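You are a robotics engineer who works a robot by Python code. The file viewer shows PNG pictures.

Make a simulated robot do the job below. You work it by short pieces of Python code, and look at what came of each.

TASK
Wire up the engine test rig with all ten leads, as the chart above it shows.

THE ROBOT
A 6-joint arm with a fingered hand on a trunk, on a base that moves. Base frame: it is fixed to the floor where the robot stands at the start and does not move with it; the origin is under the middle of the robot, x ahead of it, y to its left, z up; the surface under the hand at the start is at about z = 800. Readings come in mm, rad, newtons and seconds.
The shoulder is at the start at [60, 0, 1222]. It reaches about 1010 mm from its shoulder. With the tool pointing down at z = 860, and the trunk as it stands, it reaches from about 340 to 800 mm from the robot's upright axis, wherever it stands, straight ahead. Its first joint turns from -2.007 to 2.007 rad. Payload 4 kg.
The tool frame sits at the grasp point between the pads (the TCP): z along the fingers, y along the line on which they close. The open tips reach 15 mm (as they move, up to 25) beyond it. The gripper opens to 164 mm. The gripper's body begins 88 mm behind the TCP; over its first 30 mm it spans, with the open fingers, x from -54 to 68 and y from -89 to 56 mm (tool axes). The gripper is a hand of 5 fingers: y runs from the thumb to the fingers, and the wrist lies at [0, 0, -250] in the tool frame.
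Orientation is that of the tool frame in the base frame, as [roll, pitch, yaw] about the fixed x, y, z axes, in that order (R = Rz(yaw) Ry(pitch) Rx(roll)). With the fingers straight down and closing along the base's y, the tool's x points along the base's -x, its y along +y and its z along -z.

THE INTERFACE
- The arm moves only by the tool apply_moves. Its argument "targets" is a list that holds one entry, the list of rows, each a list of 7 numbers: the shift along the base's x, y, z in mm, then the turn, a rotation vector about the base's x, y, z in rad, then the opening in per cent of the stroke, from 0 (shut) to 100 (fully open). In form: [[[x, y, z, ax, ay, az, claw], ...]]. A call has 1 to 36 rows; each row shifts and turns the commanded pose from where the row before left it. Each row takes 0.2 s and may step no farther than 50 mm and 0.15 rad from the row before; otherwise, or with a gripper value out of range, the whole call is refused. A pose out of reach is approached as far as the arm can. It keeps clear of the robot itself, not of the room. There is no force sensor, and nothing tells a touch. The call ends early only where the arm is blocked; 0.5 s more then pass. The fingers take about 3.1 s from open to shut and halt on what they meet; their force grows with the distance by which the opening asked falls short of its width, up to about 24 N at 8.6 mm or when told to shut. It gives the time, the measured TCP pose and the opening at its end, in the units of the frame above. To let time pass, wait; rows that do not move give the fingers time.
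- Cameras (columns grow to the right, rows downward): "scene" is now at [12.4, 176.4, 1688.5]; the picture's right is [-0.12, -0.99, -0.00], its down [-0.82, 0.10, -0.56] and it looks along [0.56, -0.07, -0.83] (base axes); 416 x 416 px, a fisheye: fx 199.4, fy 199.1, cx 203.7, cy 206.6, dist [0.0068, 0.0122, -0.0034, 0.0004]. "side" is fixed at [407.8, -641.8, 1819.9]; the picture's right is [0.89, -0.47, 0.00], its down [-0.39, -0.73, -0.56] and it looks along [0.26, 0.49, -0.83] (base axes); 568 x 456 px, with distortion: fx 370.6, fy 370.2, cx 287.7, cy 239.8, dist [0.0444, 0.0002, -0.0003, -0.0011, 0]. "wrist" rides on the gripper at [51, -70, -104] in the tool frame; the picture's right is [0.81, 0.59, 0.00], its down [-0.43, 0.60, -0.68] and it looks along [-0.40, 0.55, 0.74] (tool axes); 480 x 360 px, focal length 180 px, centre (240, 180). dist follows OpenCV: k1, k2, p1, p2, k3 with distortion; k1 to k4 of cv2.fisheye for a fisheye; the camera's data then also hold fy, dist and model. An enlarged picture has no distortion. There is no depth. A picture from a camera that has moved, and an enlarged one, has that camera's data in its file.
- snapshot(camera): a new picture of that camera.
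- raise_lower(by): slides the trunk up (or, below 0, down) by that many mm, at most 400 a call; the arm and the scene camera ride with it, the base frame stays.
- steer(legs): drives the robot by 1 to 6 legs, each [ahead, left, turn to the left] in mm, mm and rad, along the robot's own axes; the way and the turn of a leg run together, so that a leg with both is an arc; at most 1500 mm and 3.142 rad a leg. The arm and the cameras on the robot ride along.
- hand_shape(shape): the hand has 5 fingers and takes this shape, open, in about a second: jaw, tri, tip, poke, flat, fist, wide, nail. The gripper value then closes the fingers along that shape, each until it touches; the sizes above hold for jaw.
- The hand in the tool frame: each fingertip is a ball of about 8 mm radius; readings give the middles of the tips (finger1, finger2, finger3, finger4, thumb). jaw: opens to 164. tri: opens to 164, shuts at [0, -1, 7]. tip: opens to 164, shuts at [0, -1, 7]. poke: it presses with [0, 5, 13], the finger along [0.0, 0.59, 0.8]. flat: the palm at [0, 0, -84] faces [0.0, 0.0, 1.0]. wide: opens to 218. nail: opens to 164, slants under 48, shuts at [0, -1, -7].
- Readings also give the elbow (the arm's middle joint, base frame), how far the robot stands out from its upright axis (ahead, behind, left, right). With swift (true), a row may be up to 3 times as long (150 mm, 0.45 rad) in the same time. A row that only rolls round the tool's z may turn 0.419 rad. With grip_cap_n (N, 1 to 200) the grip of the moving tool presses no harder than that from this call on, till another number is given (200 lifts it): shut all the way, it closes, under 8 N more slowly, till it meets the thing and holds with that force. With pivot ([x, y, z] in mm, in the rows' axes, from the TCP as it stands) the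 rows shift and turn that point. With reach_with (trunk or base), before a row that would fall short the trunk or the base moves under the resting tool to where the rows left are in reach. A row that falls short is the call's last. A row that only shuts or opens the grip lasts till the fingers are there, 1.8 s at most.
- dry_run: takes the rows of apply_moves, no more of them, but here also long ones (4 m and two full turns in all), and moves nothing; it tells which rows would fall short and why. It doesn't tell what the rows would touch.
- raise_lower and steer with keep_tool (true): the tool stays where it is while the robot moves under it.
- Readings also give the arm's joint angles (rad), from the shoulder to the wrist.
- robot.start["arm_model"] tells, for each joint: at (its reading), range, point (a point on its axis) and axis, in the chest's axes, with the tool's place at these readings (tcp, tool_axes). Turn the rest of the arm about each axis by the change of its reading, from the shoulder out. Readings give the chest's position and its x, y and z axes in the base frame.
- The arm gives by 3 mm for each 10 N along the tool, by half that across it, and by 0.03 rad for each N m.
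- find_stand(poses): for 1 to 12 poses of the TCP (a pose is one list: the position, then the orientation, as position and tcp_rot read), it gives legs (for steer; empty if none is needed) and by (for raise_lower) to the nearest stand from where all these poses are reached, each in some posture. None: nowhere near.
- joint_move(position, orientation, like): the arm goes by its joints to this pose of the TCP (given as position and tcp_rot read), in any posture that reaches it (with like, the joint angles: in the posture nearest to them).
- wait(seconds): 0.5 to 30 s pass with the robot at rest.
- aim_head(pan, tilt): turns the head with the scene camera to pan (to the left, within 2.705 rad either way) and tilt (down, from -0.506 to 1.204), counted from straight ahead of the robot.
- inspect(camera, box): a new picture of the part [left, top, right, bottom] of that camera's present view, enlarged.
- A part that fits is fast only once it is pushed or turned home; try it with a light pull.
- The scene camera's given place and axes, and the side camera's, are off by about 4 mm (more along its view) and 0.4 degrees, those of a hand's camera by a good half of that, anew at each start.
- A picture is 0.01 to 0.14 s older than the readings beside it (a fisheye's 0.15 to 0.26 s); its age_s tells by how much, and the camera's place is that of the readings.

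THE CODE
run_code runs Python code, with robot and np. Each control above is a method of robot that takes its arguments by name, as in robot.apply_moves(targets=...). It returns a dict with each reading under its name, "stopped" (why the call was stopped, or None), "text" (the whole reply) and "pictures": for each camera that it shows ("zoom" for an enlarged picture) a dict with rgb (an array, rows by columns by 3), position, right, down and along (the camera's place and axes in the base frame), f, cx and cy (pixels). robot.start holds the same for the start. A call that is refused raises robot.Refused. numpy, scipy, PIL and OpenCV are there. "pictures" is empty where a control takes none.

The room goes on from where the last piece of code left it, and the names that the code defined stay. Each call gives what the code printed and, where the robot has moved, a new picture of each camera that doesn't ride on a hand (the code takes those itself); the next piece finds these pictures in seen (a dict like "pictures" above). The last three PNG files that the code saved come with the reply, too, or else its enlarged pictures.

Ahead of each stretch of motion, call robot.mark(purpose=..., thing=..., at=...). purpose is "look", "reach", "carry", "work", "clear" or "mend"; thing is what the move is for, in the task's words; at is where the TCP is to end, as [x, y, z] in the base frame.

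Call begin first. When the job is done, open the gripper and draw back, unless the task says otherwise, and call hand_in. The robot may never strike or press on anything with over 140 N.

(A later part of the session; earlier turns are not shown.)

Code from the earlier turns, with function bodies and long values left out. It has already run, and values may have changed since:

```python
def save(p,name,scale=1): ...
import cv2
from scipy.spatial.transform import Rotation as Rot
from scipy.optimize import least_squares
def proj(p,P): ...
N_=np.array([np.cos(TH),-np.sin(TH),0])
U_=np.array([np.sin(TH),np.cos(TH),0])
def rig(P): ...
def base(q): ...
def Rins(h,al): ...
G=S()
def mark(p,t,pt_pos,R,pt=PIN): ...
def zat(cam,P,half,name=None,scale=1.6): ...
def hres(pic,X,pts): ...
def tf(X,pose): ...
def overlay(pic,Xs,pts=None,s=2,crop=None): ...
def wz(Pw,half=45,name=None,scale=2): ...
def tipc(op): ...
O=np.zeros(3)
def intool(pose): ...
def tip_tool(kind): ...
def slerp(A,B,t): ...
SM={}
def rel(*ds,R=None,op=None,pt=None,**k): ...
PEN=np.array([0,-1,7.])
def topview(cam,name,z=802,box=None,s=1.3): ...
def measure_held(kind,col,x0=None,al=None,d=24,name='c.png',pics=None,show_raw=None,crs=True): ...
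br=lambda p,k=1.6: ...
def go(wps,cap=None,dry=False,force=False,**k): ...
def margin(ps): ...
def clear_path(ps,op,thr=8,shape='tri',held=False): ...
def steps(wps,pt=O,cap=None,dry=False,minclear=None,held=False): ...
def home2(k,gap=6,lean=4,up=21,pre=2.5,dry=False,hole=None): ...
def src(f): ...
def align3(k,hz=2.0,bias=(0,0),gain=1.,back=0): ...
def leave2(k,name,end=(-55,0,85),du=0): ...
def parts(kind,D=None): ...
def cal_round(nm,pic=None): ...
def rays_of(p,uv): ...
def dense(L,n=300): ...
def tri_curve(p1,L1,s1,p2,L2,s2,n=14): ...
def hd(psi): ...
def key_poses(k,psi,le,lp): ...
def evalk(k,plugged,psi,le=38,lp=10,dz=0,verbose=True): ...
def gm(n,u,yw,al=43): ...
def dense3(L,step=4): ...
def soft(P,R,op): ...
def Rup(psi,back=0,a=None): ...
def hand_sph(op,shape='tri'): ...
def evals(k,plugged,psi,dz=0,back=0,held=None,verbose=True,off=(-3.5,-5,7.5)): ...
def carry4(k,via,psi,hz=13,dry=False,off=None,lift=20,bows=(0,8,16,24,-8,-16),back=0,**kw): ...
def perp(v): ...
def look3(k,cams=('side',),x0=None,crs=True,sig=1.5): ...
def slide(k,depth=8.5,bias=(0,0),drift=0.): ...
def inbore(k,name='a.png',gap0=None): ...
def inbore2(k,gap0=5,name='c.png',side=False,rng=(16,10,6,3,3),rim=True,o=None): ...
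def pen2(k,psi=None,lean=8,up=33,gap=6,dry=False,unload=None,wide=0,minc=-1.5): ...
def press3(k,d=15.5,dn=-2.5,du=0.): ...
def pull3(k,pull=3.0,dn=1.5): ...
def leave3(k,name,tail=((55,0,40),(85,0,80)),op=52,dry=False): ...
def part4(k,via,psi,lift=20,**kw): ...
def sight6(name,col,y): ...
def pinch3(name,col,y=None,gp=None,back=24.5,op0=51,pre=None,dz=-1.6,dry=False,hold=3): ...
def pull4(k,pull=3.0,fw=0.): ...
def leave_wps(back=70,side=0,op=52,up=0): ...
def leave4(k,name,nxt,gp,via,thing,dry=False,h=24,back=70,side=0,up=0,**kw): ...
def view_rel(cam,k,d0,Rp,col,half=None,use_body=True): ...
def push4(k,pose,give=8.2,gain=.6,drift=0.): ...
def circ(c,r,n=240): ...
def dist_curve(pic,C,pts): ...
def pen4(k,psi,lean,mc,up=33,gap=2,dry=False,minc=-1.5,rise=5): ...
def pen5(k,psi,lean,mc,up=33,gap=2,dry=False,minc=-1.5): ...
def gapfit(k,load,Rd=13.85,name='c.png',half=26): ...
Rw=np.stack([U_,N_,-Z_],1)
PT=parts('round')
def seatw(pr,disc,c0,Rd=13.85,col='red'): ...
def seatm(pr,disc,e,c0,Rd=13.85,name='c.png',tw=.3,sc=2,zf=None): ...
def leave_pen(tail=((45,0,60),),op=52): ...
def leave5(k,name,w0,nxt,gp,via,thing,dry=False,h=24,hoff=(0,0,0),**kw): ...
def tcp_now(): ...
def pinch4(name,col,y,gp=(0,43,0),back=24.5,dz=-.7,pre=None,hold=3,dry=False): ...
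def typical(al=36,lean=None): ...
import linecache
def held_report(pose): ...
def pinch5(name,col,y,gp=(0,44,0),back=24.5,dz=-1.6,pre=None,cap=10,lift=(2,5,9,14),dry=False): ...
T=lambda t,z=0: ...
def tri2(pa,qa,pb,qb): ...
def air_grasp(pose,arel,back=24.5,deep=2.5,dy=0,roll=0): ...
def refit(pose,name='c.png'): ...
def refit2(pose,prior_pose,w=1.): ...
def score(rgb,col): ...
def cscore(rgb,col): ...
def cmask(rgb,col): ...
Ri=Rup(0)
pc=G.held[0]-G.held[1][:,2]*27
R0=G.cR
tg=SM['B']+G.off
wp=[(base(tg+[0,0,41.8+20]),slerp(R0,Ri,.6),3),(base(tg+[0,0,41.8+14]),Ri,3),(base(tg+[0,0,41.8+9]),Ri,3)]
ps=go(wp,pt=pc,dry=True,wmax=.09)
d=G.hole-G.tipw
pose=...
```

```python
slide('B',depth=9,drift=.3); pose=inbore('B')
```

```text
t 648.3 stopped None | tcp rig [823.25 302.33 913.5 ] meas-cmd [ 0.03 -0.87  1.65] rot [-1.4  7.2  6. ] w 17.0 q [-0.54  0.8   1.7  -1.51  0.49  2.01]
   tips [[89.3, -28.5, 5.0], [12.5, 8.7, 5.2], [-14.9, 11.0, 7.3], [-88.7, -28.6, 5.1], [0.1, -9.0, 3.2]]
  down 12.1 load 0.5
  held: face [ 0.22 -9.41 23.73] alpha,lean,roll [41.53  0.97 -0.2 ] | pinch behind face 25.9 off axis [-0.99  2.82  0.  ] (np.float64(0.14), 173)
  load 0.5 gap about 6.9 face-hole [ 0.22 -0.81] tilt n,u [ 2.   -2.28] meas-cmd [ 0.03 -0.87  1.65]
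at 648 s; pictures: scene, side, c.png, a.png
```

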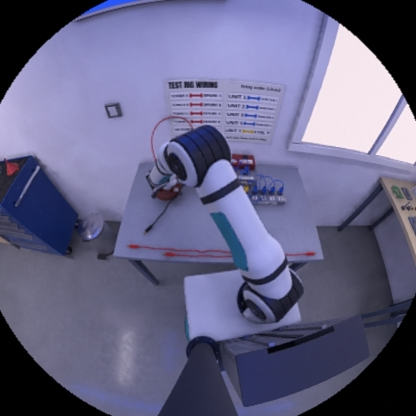

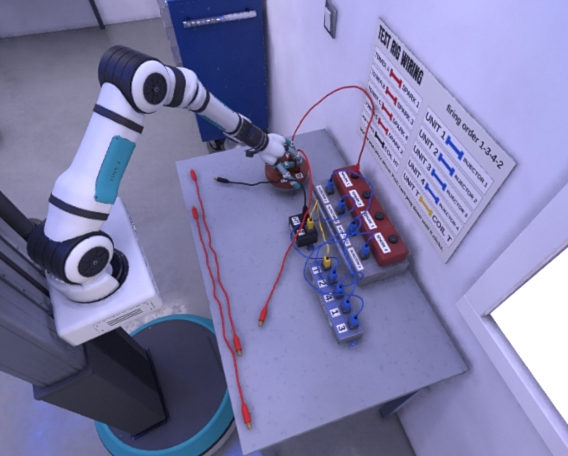

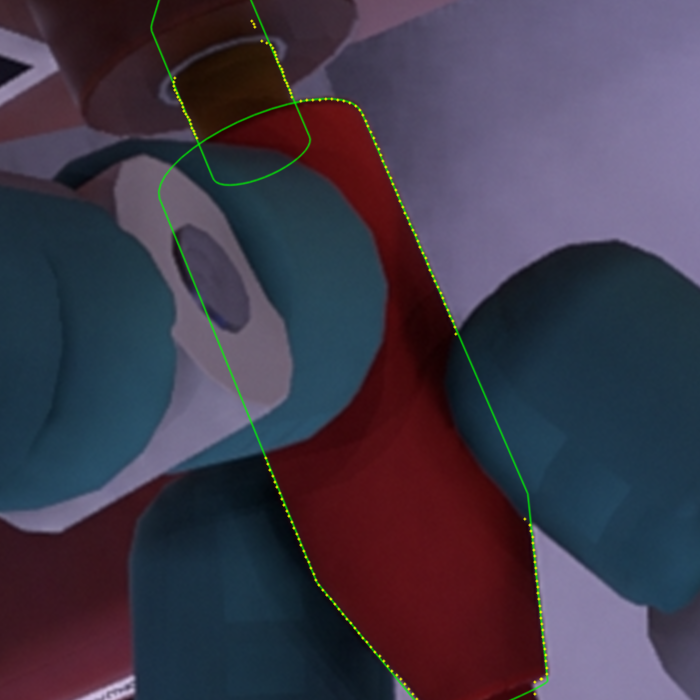

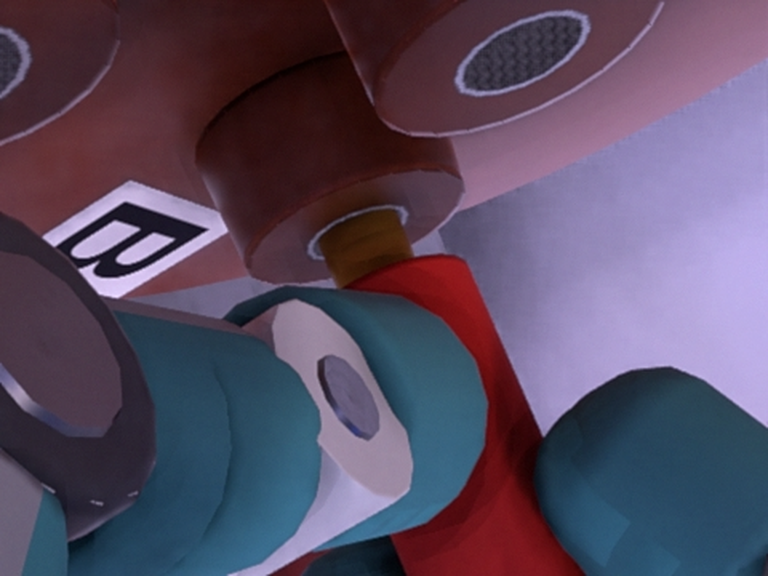

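```python
def push5(k,pose,give=8.2,gain=.6,cap=14,frac=1.):
    load=(G.P-G.cP)[2]-G.mc0; gap=rig(pose[0])[2]+load-G.hole[2]; d=(gap+give-load)*frac; a=rig(pose[1][:,2]); lat=np.r_[a[:2]*25*gain,0]; z0=G.P[2]
    n=int(np.ceil(d/3.7)); mark('work',G.thing,G.cP-[0,0,gap-load],G.cR,O); p=G.cP; R=G.cR
    wp=[(p+base(lat*.6-[0,0,.5]),R,G.open)]+[(p+base(lat-[0,0,d*(i+1)/n]),R,G.open) for i in range(n)]
    steps(wp,pt=O,cap=cap); print('  asked %.1f went down %.1f'%(d,z0-G.P[2])); pose=inbore(k); held_report(pose); return pose
pose=push5('B',pose); S2=zat('side',base(SM['B']+[0,0,12]),16); save(br(S2,1.6),'s.png',1.3)
```

```text
t 649.5 stopped None | tcp rig [821.41 300.53 906.3 ] meas-cmd [-2.34 -2.08  9.02] rot [4.6 0.3 5.4] w 17.5 q [-0.54  0.82  1.69 -1.55  0.49  2.06]
   tips [[88.9, -27.8, 5.1], [12.5, 9.6, 5.4], [-13.8, 10.6, 5.7], [-88.7, -28.6, 5.1], [0.2, -4.0, 0.1]]
  asked 14.6 went down 7.2
  held: face [ 0.68 -5.56 21.38] alpha,lean,roll [43.05  1.33 -0.03] | pinch behind face 22.3 off axis [-0.81  0.64  0.  ] (np.float64(0.11), 123)
  load 7.9 gap about 4.1 face-hole [ 2.05 -0.58] tilt n,u [ 0.89 -1.59] meas-cmd [-2.34 -2.08  9.02]
  face [834.58 302.36 878.01] tips in plug [array([ 12.3,   0.2, -21.8]), array([-14. ,   1.1, -22.8]), array([ -0.1, -13.4, -16.6])]
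at 650 s; pictures: scene, side, c.png, a.png, s.png
```

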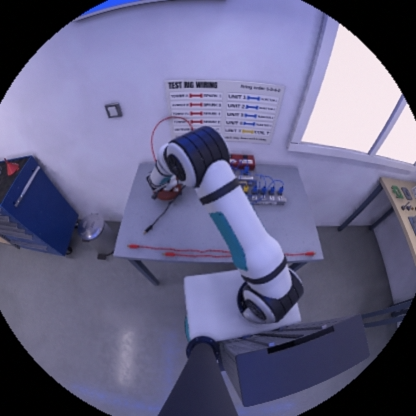

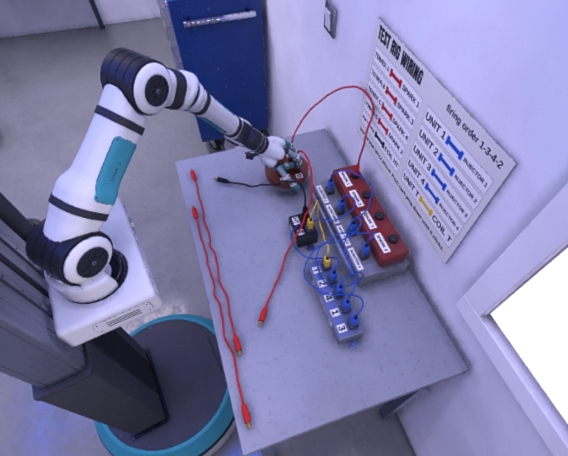

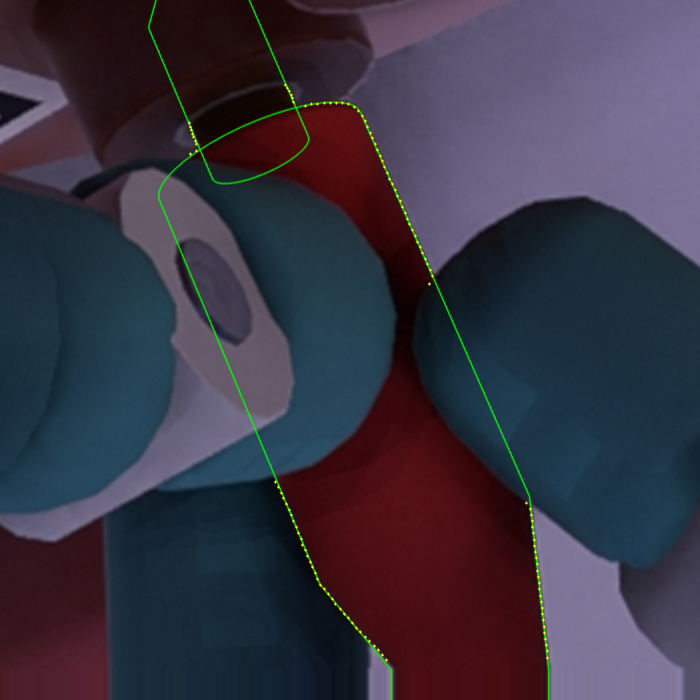

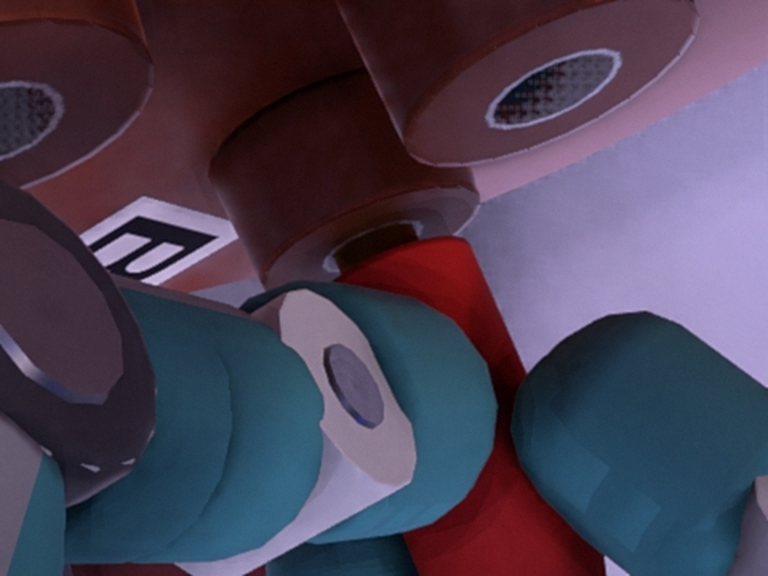

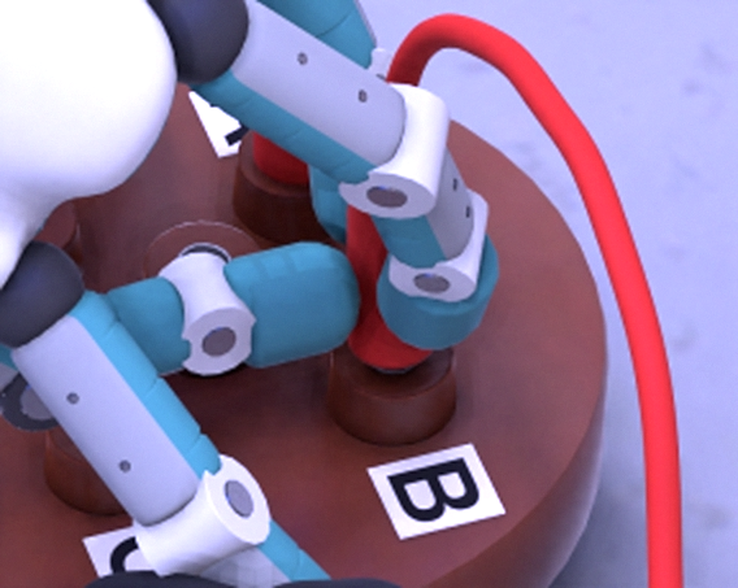

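```python
p=G.cP; R=G.cR; z0=G.P[2]
steps([(p+base(d),R,3) for d in ((-1.8,-.3,-.6),(-2.6,-.5,-3),(-2.6,-.5,-5.6))],pt=O,cap=17); print('down',z0-G.P[2]); pose=inbore('B'); held_report(pose)
S2=zat('side',base(SM['B']+[0,0,12]),16); save(br(S2,1.6),'s.png',1.3)
```

```text
t 650.4 stopped None | tcp rig [820.5  299.88 903.7 ] meas-cmd [-0.65 -2.23 12.02] rot [18.6 -2.7  5.6] w 16.0 q [-0.54  0.82  1.7  -1.58  0.48  2.1 ]
   tips [[88.8, -25.7, 5.3], [12.5, 9.6, 5.4], [-13.8, 10.6, 5.7], [-88.7, -28.6, 5.1], [0.4, -2.4, -1.5]]
down 2.599999999999909
  held: face [ 0.46 -3.21 20.78] alpha,lean,roll [42.46  1.68 -0.05] | pinch behind face 20.2 off axis [-0.51 -0.46  0.  ] (np.float64(0.18), 131)
  load 10.9 gap about 3.6 face-hole [ 0.77 -0.95] tilt n,u [ 1.64 -0.43] meas-cmd [-0.65 -2.23 12.02]
  face [833.3  302.   874.52] tips in plug [array([ 12.6,  -0.9, -19.6]), array([-13.7,  -0. , -20.9]), array([  0.5, -14.4, -17. ])]
at 650 s; pictures: scene, side, c.png, a.png, s.png
```

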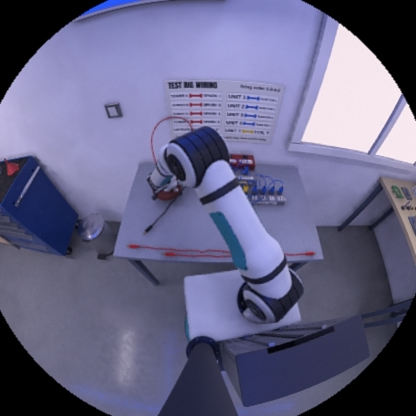

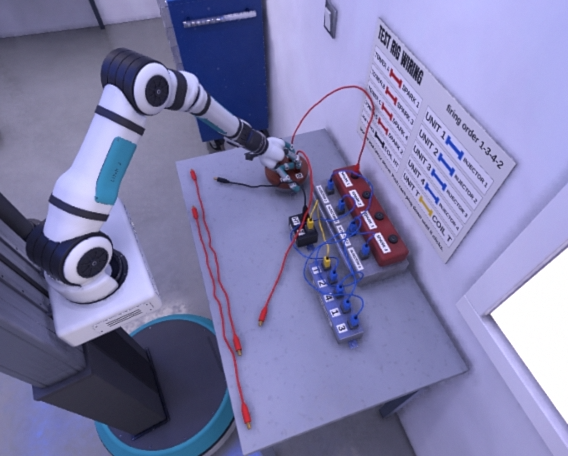

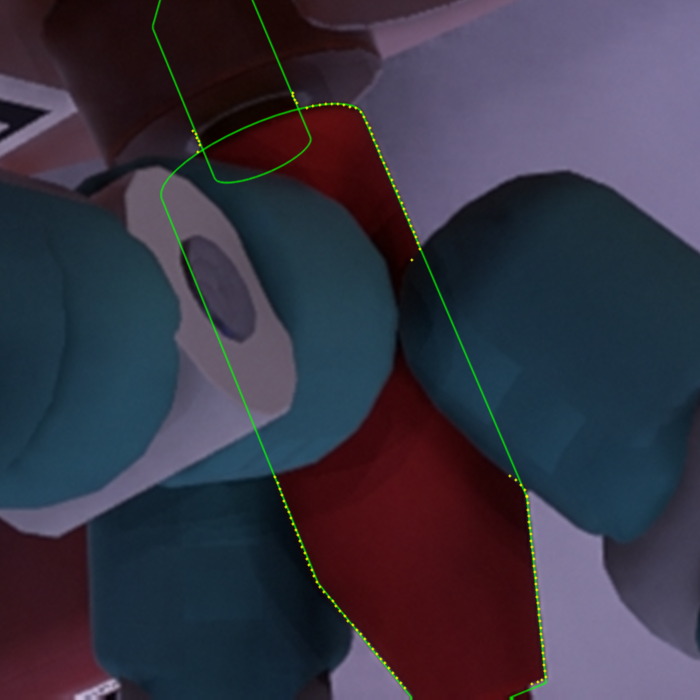

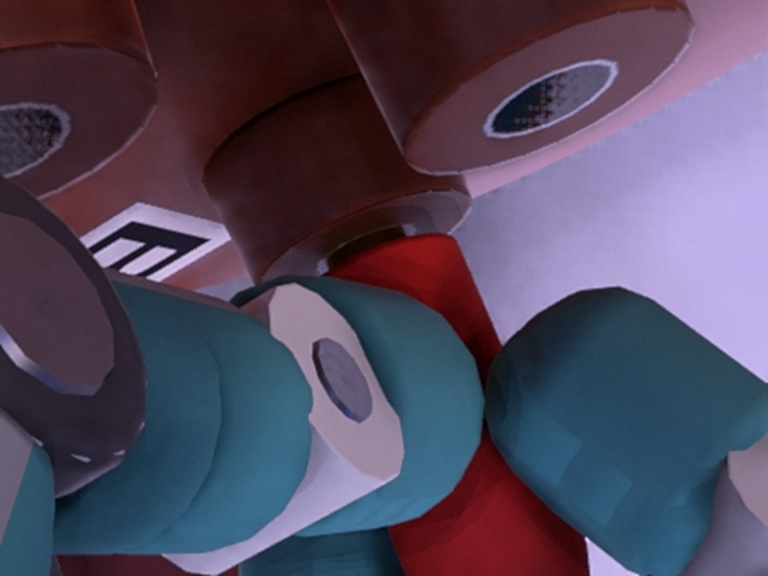

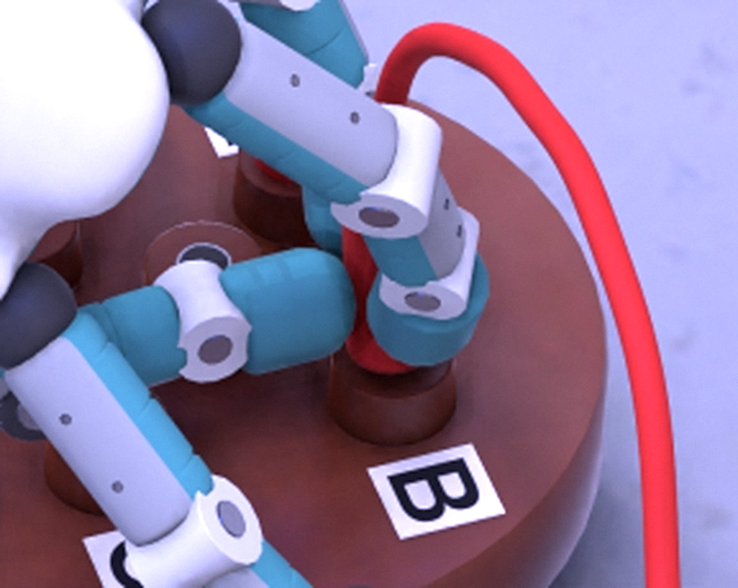

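```python
for psi,le in ((0,12),(10,12),(15,15),(20,12),(10,18)):
    print(psi,le); pen2('B',psi=psi,lean=le,up=33,gap=3.6,dry=True,unload=11); print('   ',G.qs[-1].round(2) if False else '')
```

```text
0 12
  near: {'th-C': (-8.9, 0)}
  soft {'f4-blk': -8, 'th-blk': 2}
  not run -8.9
    
10 12
  near: {'th-C': (-8.9, 0)}
  soft {'f4-blk': 3, 'th-blk': -3}
  not run -8.9
    
15 15
  near: {'th-C': (-8.9, 0)}
  soft {'f4-blk': 4, 'th-blk': -7}
  not run -8.9
    
20 12
  near: {'th-C': (-8.9, 0)}
  soft {'th-blk': -8}
  not run -8.9
    
10 18
  near: {'th-C': (-8.9, 0)}
  soft {'f4-blk': -5, 'th-blk': -6}
  not run -8.9
at 650 s; pictures: none, as the robot has not moved
```

```python
def pen6(k,psi,lean,pose,up=33,dry=False,minc=-1.5,purpose='work'):
    load=(G.P-G.cP)[2]-G.mc0; gap=float(np.clip(rig(pose[0])[2]+load-G.hole[2],1,8)); h=hd(psi); R0=G.cR; R1=Rins(h,lean); H=G.hole; zf=gap+up+14*np.sin(np.radians(lean))
    mid=(G.tips[1]+G.tips[2])/2; t=intool(pose); z0=gap-(mid-t[0])@t[1][:,2]
    Mf=lambda d,z:base(H+[0,0,z])-h*d; Pf=base(H+[0,0,gap+up])-R1@PEN
    def W(s,M,o): R=slerp(R0,R1,s); return (M-R@(tipc(o) if o>14 else np.array([0,max(mid[1],11),6])),R,o)
    n=max(4,int(np.ceil(Rot.from_matrix(R1@R0.T).magnitude()/.145))); a=W(0,Mf(0,z0-1),13)
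    wp=[((G.cP+a[0])/2,R0,G.open),a]
    for i in range(1,n+1):
        s=i/n; o=min(39,14+s*29); wp.append(W(s,Mf(3*max(0,s-.5)*2,z0+(zf-z0)*max(0,s-.6)/.4*.85),o))
    wp+=[W(1,Mf(8.5,zf),32),W(1,Mf(12.3,zf),22),(Pf,R1,12),(Pf,R1,2),(Pf,R1,2),(Pf,R1,2)]
    ps=steps(wp,pt=O,dry=True); G.penmode=False; m1=clear_path(ps[1:3],[14,21],thr=4); G.penmode=True; m=min(m1,clear_path(ps[3:],[max(w[2],14) for w in wp[3:]],thr=4)); print('  soft',soft(*ps[-1],14),'gap',round(gap,1),'z0',round(z0,1),np.round(margin(ps),2))
    if dry or m<minc or G.problem: print('  not run',m); G.penmode=False; return
    mark(purpose,G.thing,Pf,R1,O); steps(wp,pt=O,cap=200); G.gap=gap; G.h=h; G.psi=psi
    print('  tips',[(rig(G.cP+G.R@x)-H).round(1) for x in G.tips[[1,2,4]]]); return True
for psi,le in ((0,12),(8,12),(15,12)):
    print(psi,le); pen6('B',psi,le,pose,dry=True)
```

```text
0 12
  near: {'f1-cap': (-0.4, 0), 'th-C': (3.0, 0)}
  near: {'th-C': (-0.5, 0)}
  soft {'f4-blk': -8, 'th-blk': 2} gap 3.6 z0 23.8 [0.62 0.44 0.43]
  not run -0.5
8 12
  near: {'f1-cap': (-0.4, 0), 'th-C': (3.0, 0)}
  near: {'th-C': (-0.4, 0)}
  soft {'f4-blk': 0, 'th-blk': -1} gap 3.6 z0 23.8 [0.64 0.42 0.5 ]
  not run -0.4
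15 12
  near: {'f1-cap': (-0.4, 0), 'th-C': (3.0, 0)}
  near: {'th-C': (-0.1, 0)}
  soft {'th-blk': -6} gap 3.6 z0 23.8 [0.66 0.39 0.44]
  not run -0.4
at 650 s; pictures: none, as the robot has not moved
```

```python
s_=''.join(linecache.cache[pen6.__code__.co_filename][2]); s_=s_[:s_.index('for psi,le in')].replace('/.145','/.1'); 
linecache.cache['pen6src']=(len(s_),None,s_.splitlines(True),'pen6src'); exec(compile(s_,'pen6src','exec'))
pen6('B',8,12,pose)
pr=wz(base(G.hole+[0,0,14]),36); save(br(pr,1.8),'a.png',1.8); S2=zat('side',base(SM['B']+[0,0,18]),14); save(br(S2,1.6),'s.png',1.4)
```

```text
near: {'f1-cap': (-0.4, 0), 'th-C': (3.0, 0)}
  near: {'th-C': (-0.6, 0)}
  soft {'f4-blk': 0, 'th-blk': -1} gap 3.6 z0 23.8 [0.64 0.42 0.33]
t 654.8 stopped None | tcp rig [831.41 301.28 925.6 ] meas-cmd [-0.65 -1.6   0.16] rot [2.  7.2 4.3] w 13.4 q [-0.39  0.88  1.3  -0.11  0.77  0.47]
   tips [[98.9, -31.5, 1.3], [9.3, 10.5, 6.2], [-10.8, 14.3, 5.2], [-101.9, -33.0, -2.4], [-0.2, -8.1, 5.9]]
  tips [array([ 9.6, 10.8, 39.7]), array([16. , -8.6, 41.4]), array([-7.1, -1.2, 36.2])]
at 655 s; pictures: scene, side, a.png, s.png
```

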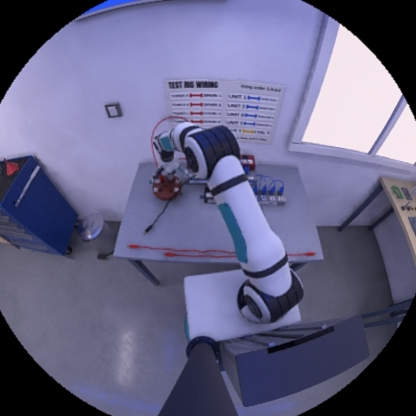

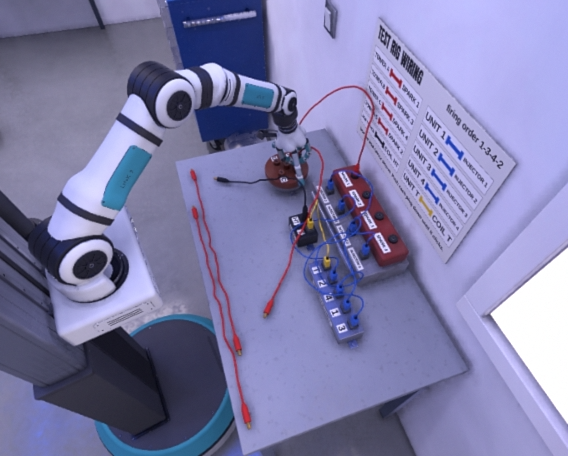

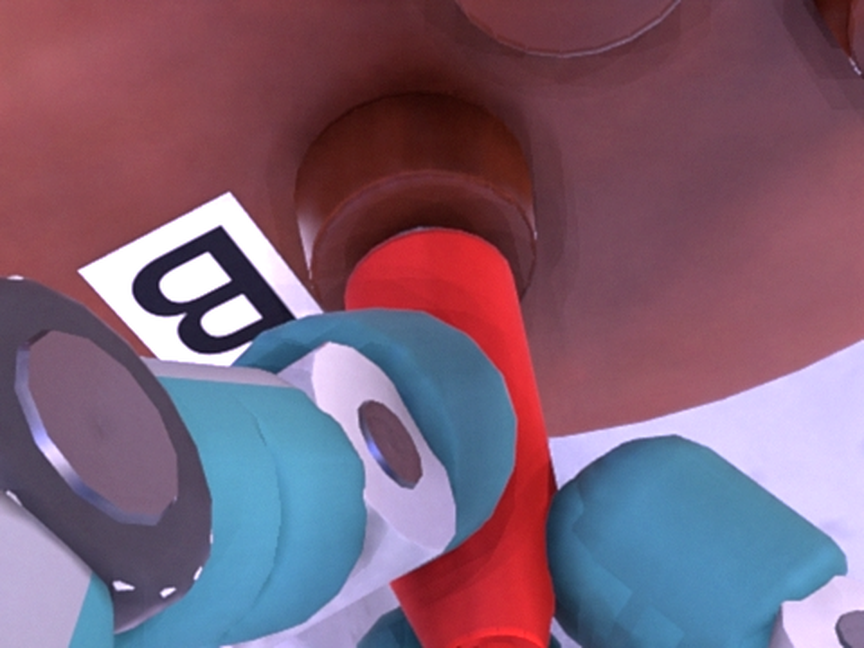

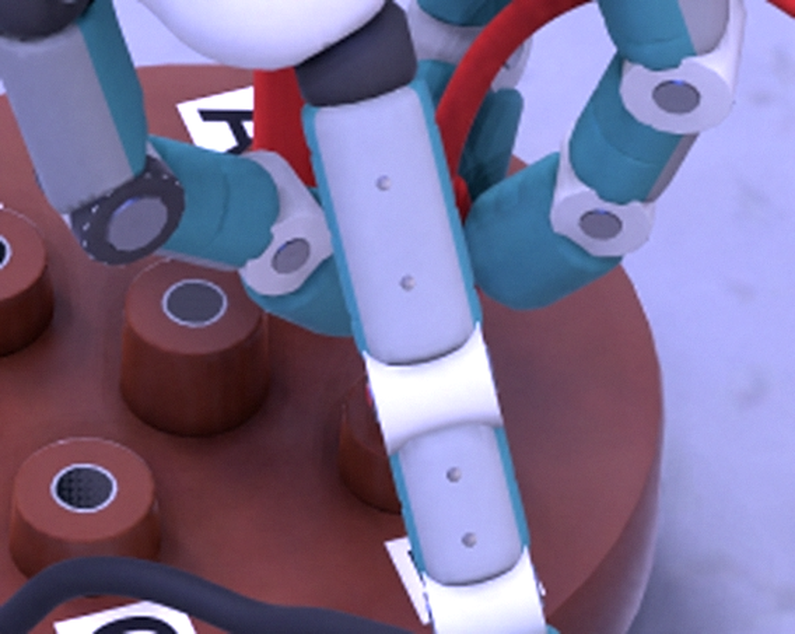

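```python
G.mc0=.5; press3('B',d=13.5,dn=-2.5)
```

```text
t 655.9 stopped None | tcp rig [829.61 300.49 922.7 ] meas-cmd [ 0.03 -2.04 10.76] rot [ 5.  -6.5  4.2] w 13.6 q [-0.39  0.89  1.31 -0.12  0.75  0.48]
   tips [[97.5, -32.3, 0.3], [9.3, 10.5, 6.2], [-10.8, 14.3, 5.2], [-99.3, -31.8, -0.5], [0.2, -7.1, 5.0]]
  went down 2.9, give 10.3
  tips [array([ 7.21,  8.42, 37.12]), array([ 13.56, -10.97,  38.84]), array([-8.75, -3.07, 34.48])]
at 656 s; pictures: scene, side, a.png, s.png
```

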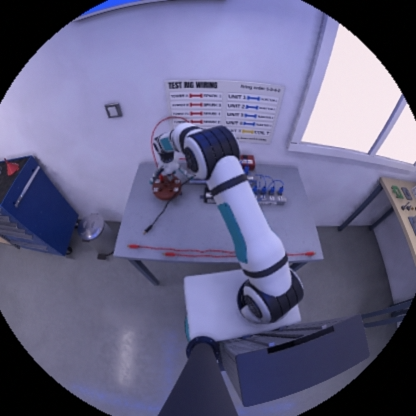

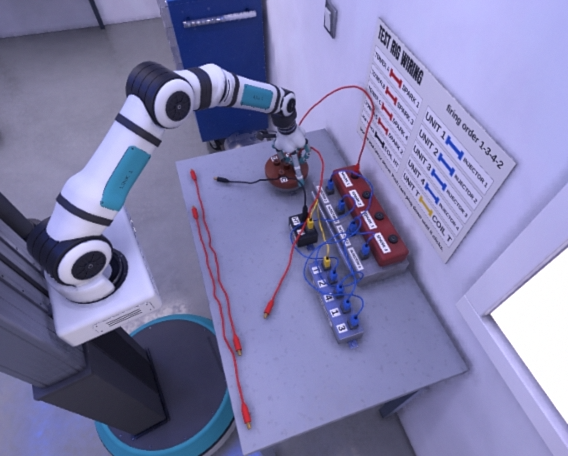

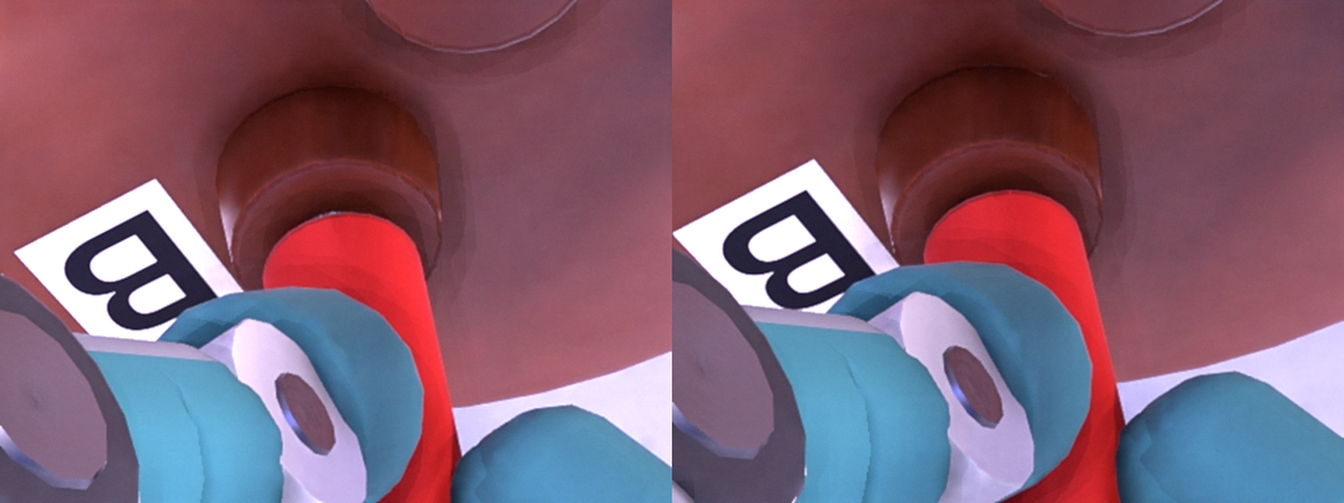

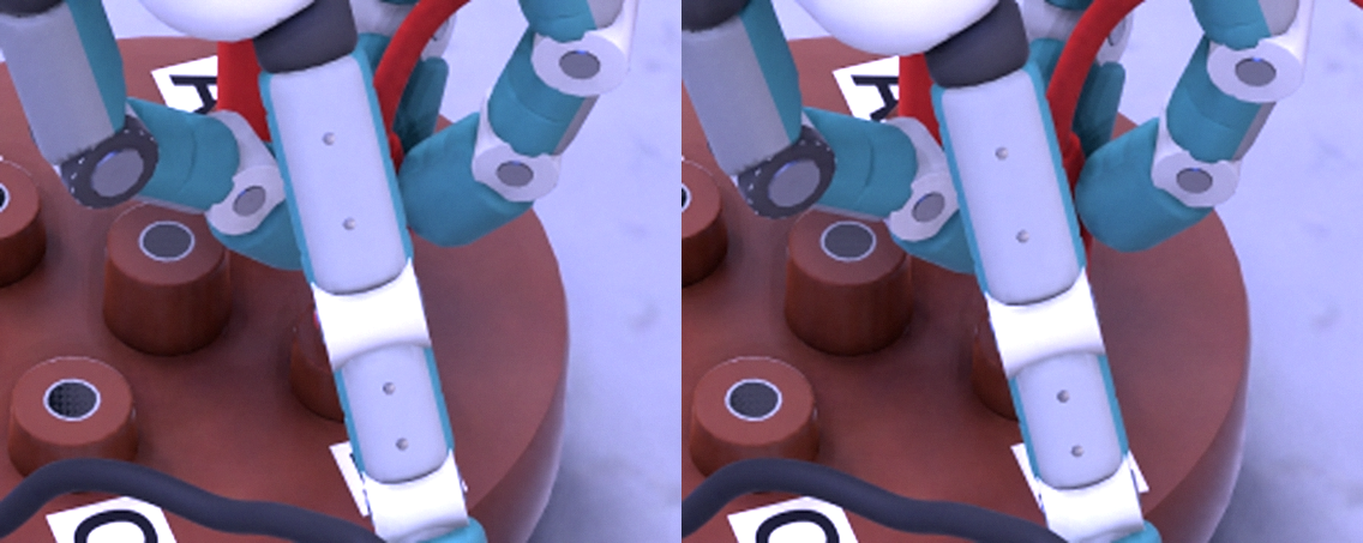

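```python
load=(G.P-G.cP)[2]-G.mc0; pr=wz(base(G.hole+[0,0,12-load]),30); save(br(pr,2.0),'a.png',2.4); ps2=zat('scene',base(SM['B']+[0,0,15]),8); save(br(ps2,1.5),'t.png',2)
```

```text
at 656 s; pictures: a.png, t.png
```

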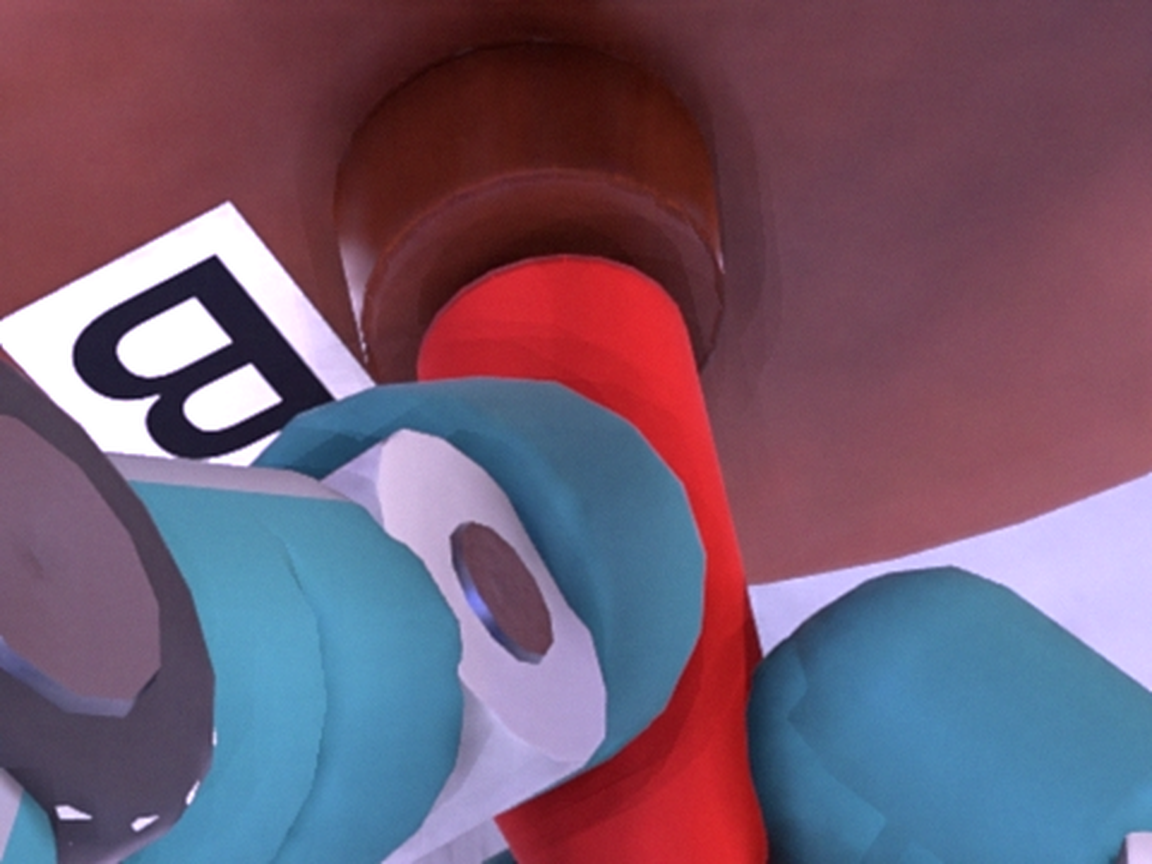

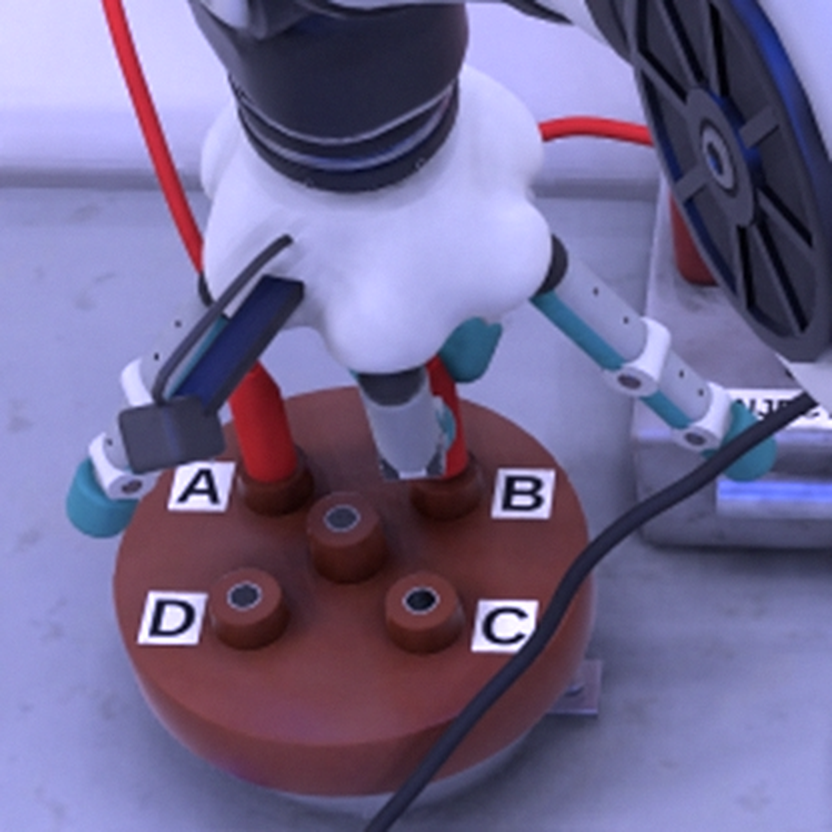

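```python
def seatm(pr,disc,e,c0,Rd=11.3,name='c.png',tw=.12,sc=2,zf=None):
    mk=lambda w:(base(w[:3]+[w[6],w[7],w[3]]),Rot.from_rotvec(U_*np.radians(w[4])+N_*np.radians(w[5])).as_matrix()@Rw)
    s=least_squares(lambda w:np.r_[dist_curve(pr,circ(w[:3]-[0,0,.2],Rd),disc),hres(pr,tf(PT['body'],mk(w)),e),w[4:6]*tw,w[6:]*3,(w[2]-c0[2])*(.05 if zf is None else zf)],np.r_[c0,1,0,0,0,0],loss='soft_l1'); w=s.x
    top=rig(-mk(w)[1][:,2]); print('  centre',w[:3]-c0,'gap %.2f'%w[3],'top leans n,u',np.degrees(top[:2]).round(1),'side',w[6:].round(2),np.abs(s.fun).mean().round(2),len(e))
    im=overlay(dict(pr,rgb=br(pr,1.9)),[tf(PT['body'],mk(w))],e,sc,None)
    for x in proj(pr,base(circ(w[:3]-[0,0,.2],Rd,80))): cv2.circle(im,tuple(np.round(x*sc-.5).astype(int).tolist()),1,(0,255,255),-1)
    save(im,name); return w
disc=np.array([(366,340),(368,300),(385,255),(420,215),(465,187),(520,172),(580,172),(635,185),(685,215),(715,255),(724,295),(718,335),(704,365),(372,375)])/2.4
e=np.array([(418,365),(423,335),(445,303),(480,277),(520,260),(565,254),(610,259),(650,277),(678,308),(692,350),(708,420),(728,505),(748,590),(762,655),(497,820),(520,860)])/2.4
w=seatm(pr,disc,e,G.hole-[0,0,load])
```

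```text
centre [ 0.3  -1.54  0.59] gap 3.35 top leans n,u [ 3.1 -0.1] side [0.15 0.02] 0.36 16
at 656 s; pictures: c.png
```

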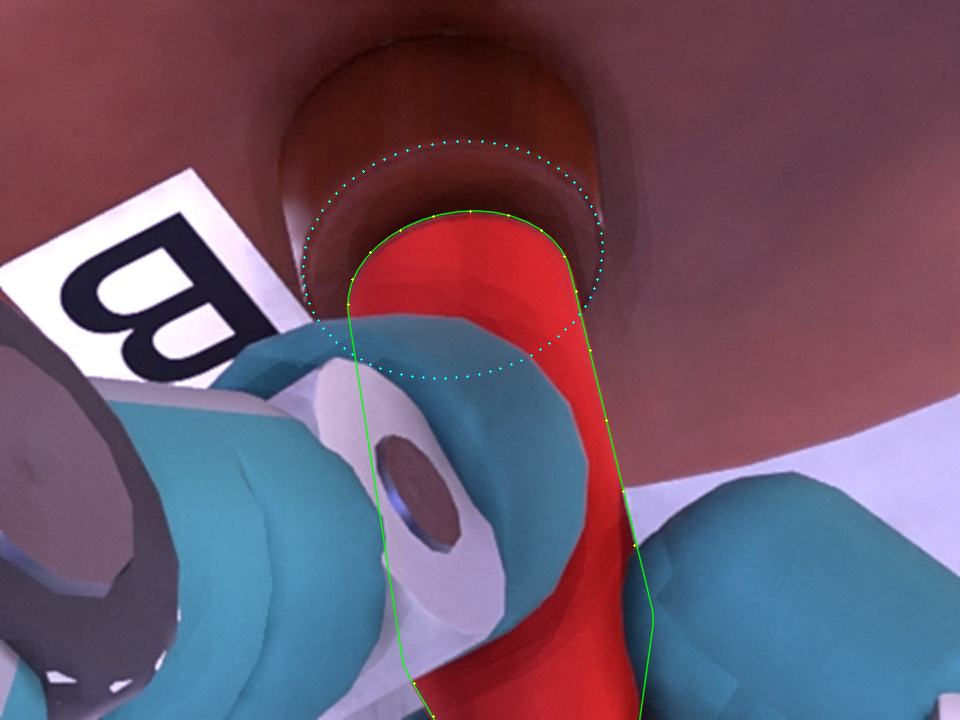

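```python
z0=G.P[2]; rel([-1.3,0,-.3],[-1.2,.1,-1.3],[0,0,-2],pt=PEN,vmax=2.2,ease=False); load=(G.P-G.cP)[2]-G.mc0; print('down',z0-G.P[2],'load',load)
pr2=wz(base(G.hole+[0,0,12-load]),30); save(np.hstack([br(pr,2.0),br(pr2,2.0)]),'a.png',1.7)
```

```text
t 656.7 stopped None | tcp rig [828.83 302.29 919.9 ] meas-cmd [ 1.74 -0.34 11.56] rot [ 5.1 -7.5  6.2] w 13.6 q [-0.4   0.89  1.32 -0.12  0.74  0.48]
   tips [[90.1, -28.4, 5.0], [9.3, 10.5, 6.2], [-10.6, 14.7, 5.0], [-99.3, -31.8, -0.5], [0.2, -7.1, 5.0]]
down 2.800000000000068 load 11.059166161755002
at 657 s; pictures: scene, side, a.png
```

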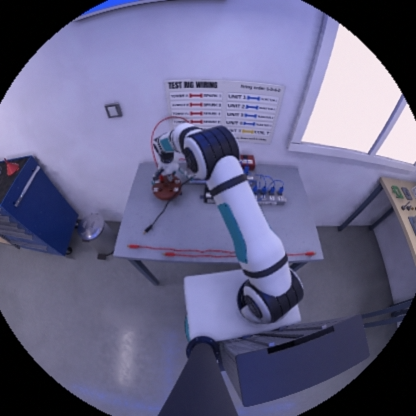

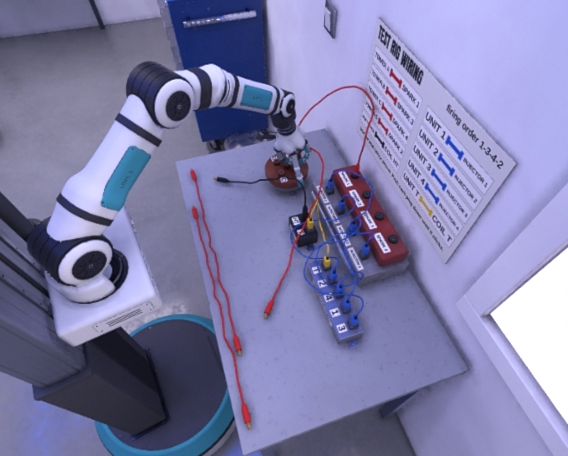

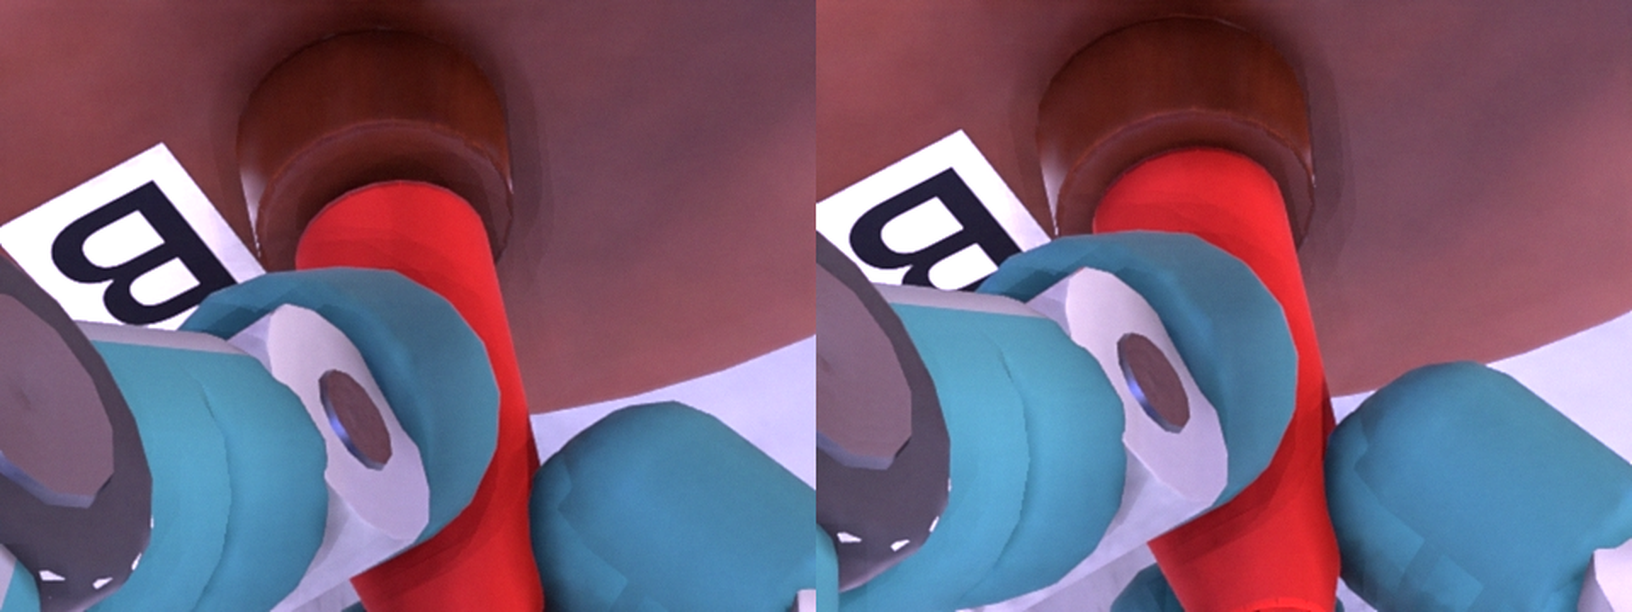

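```python
G.A2=wz(base(G.hole+[0,0,6-load]),30); pull3('B',dn=2.0)
```

```text
t 657.6 stopped None | tcp rig [828.75 301.47 920.9 ] meas-cmd [-0.31 -1.44 -1.5 ] rot [-0.4  2.8  4.2] w 13.4 q [-0.39  0.88  1.32 -0.12  0.76  0.48]
   tips [[89.1, -29.8, 4.9], [9.3, 10.5, 6.2], [-10.6, 14.7, 5.0], [-99.3, -31.8, -0.5], [0.2, -7.1, 5.0]]
  came up 1.0, pull 2.0
at 658 s; pictures: scene, side, a.png, s.png
```

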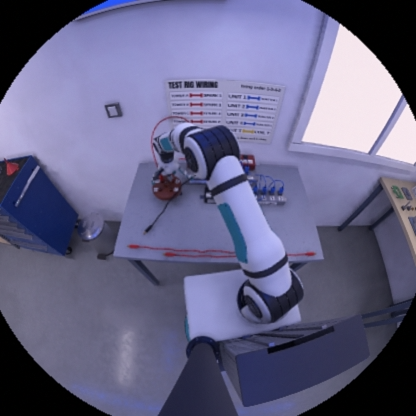

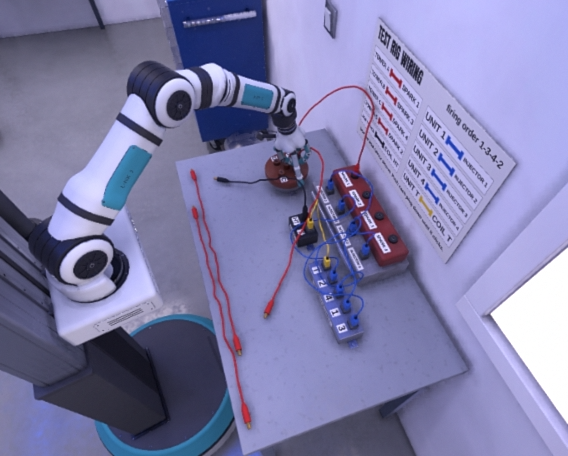

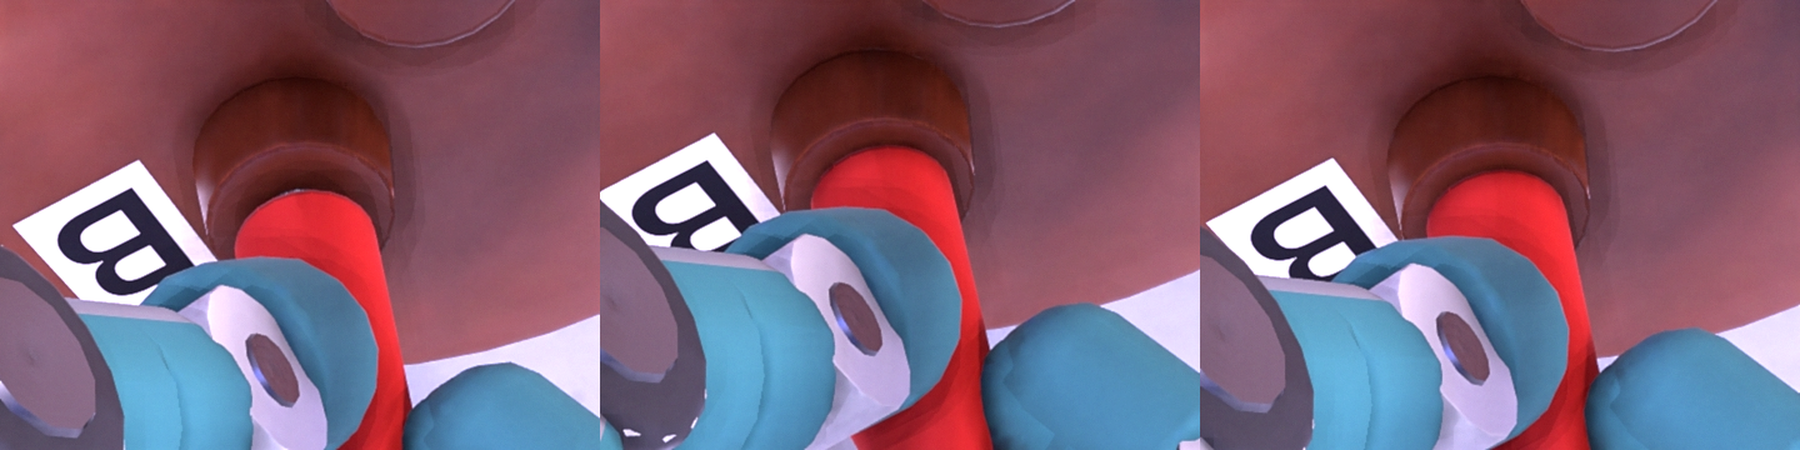

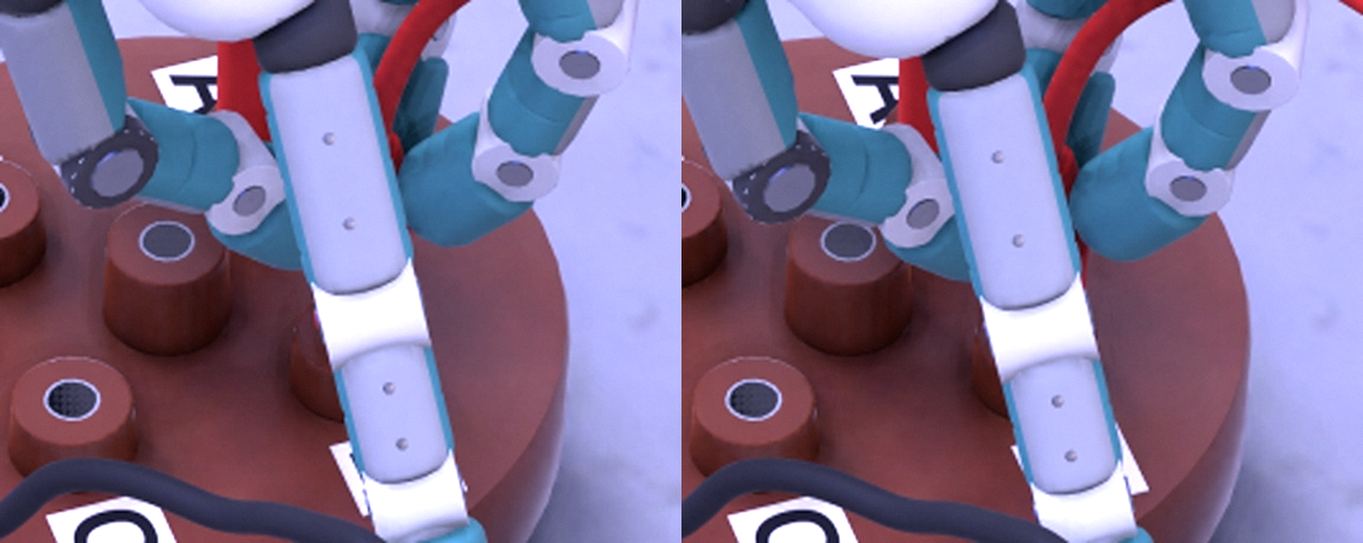

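```python
topview('side','t.png')
```

```text
at 658 s; pictures: t.png
```

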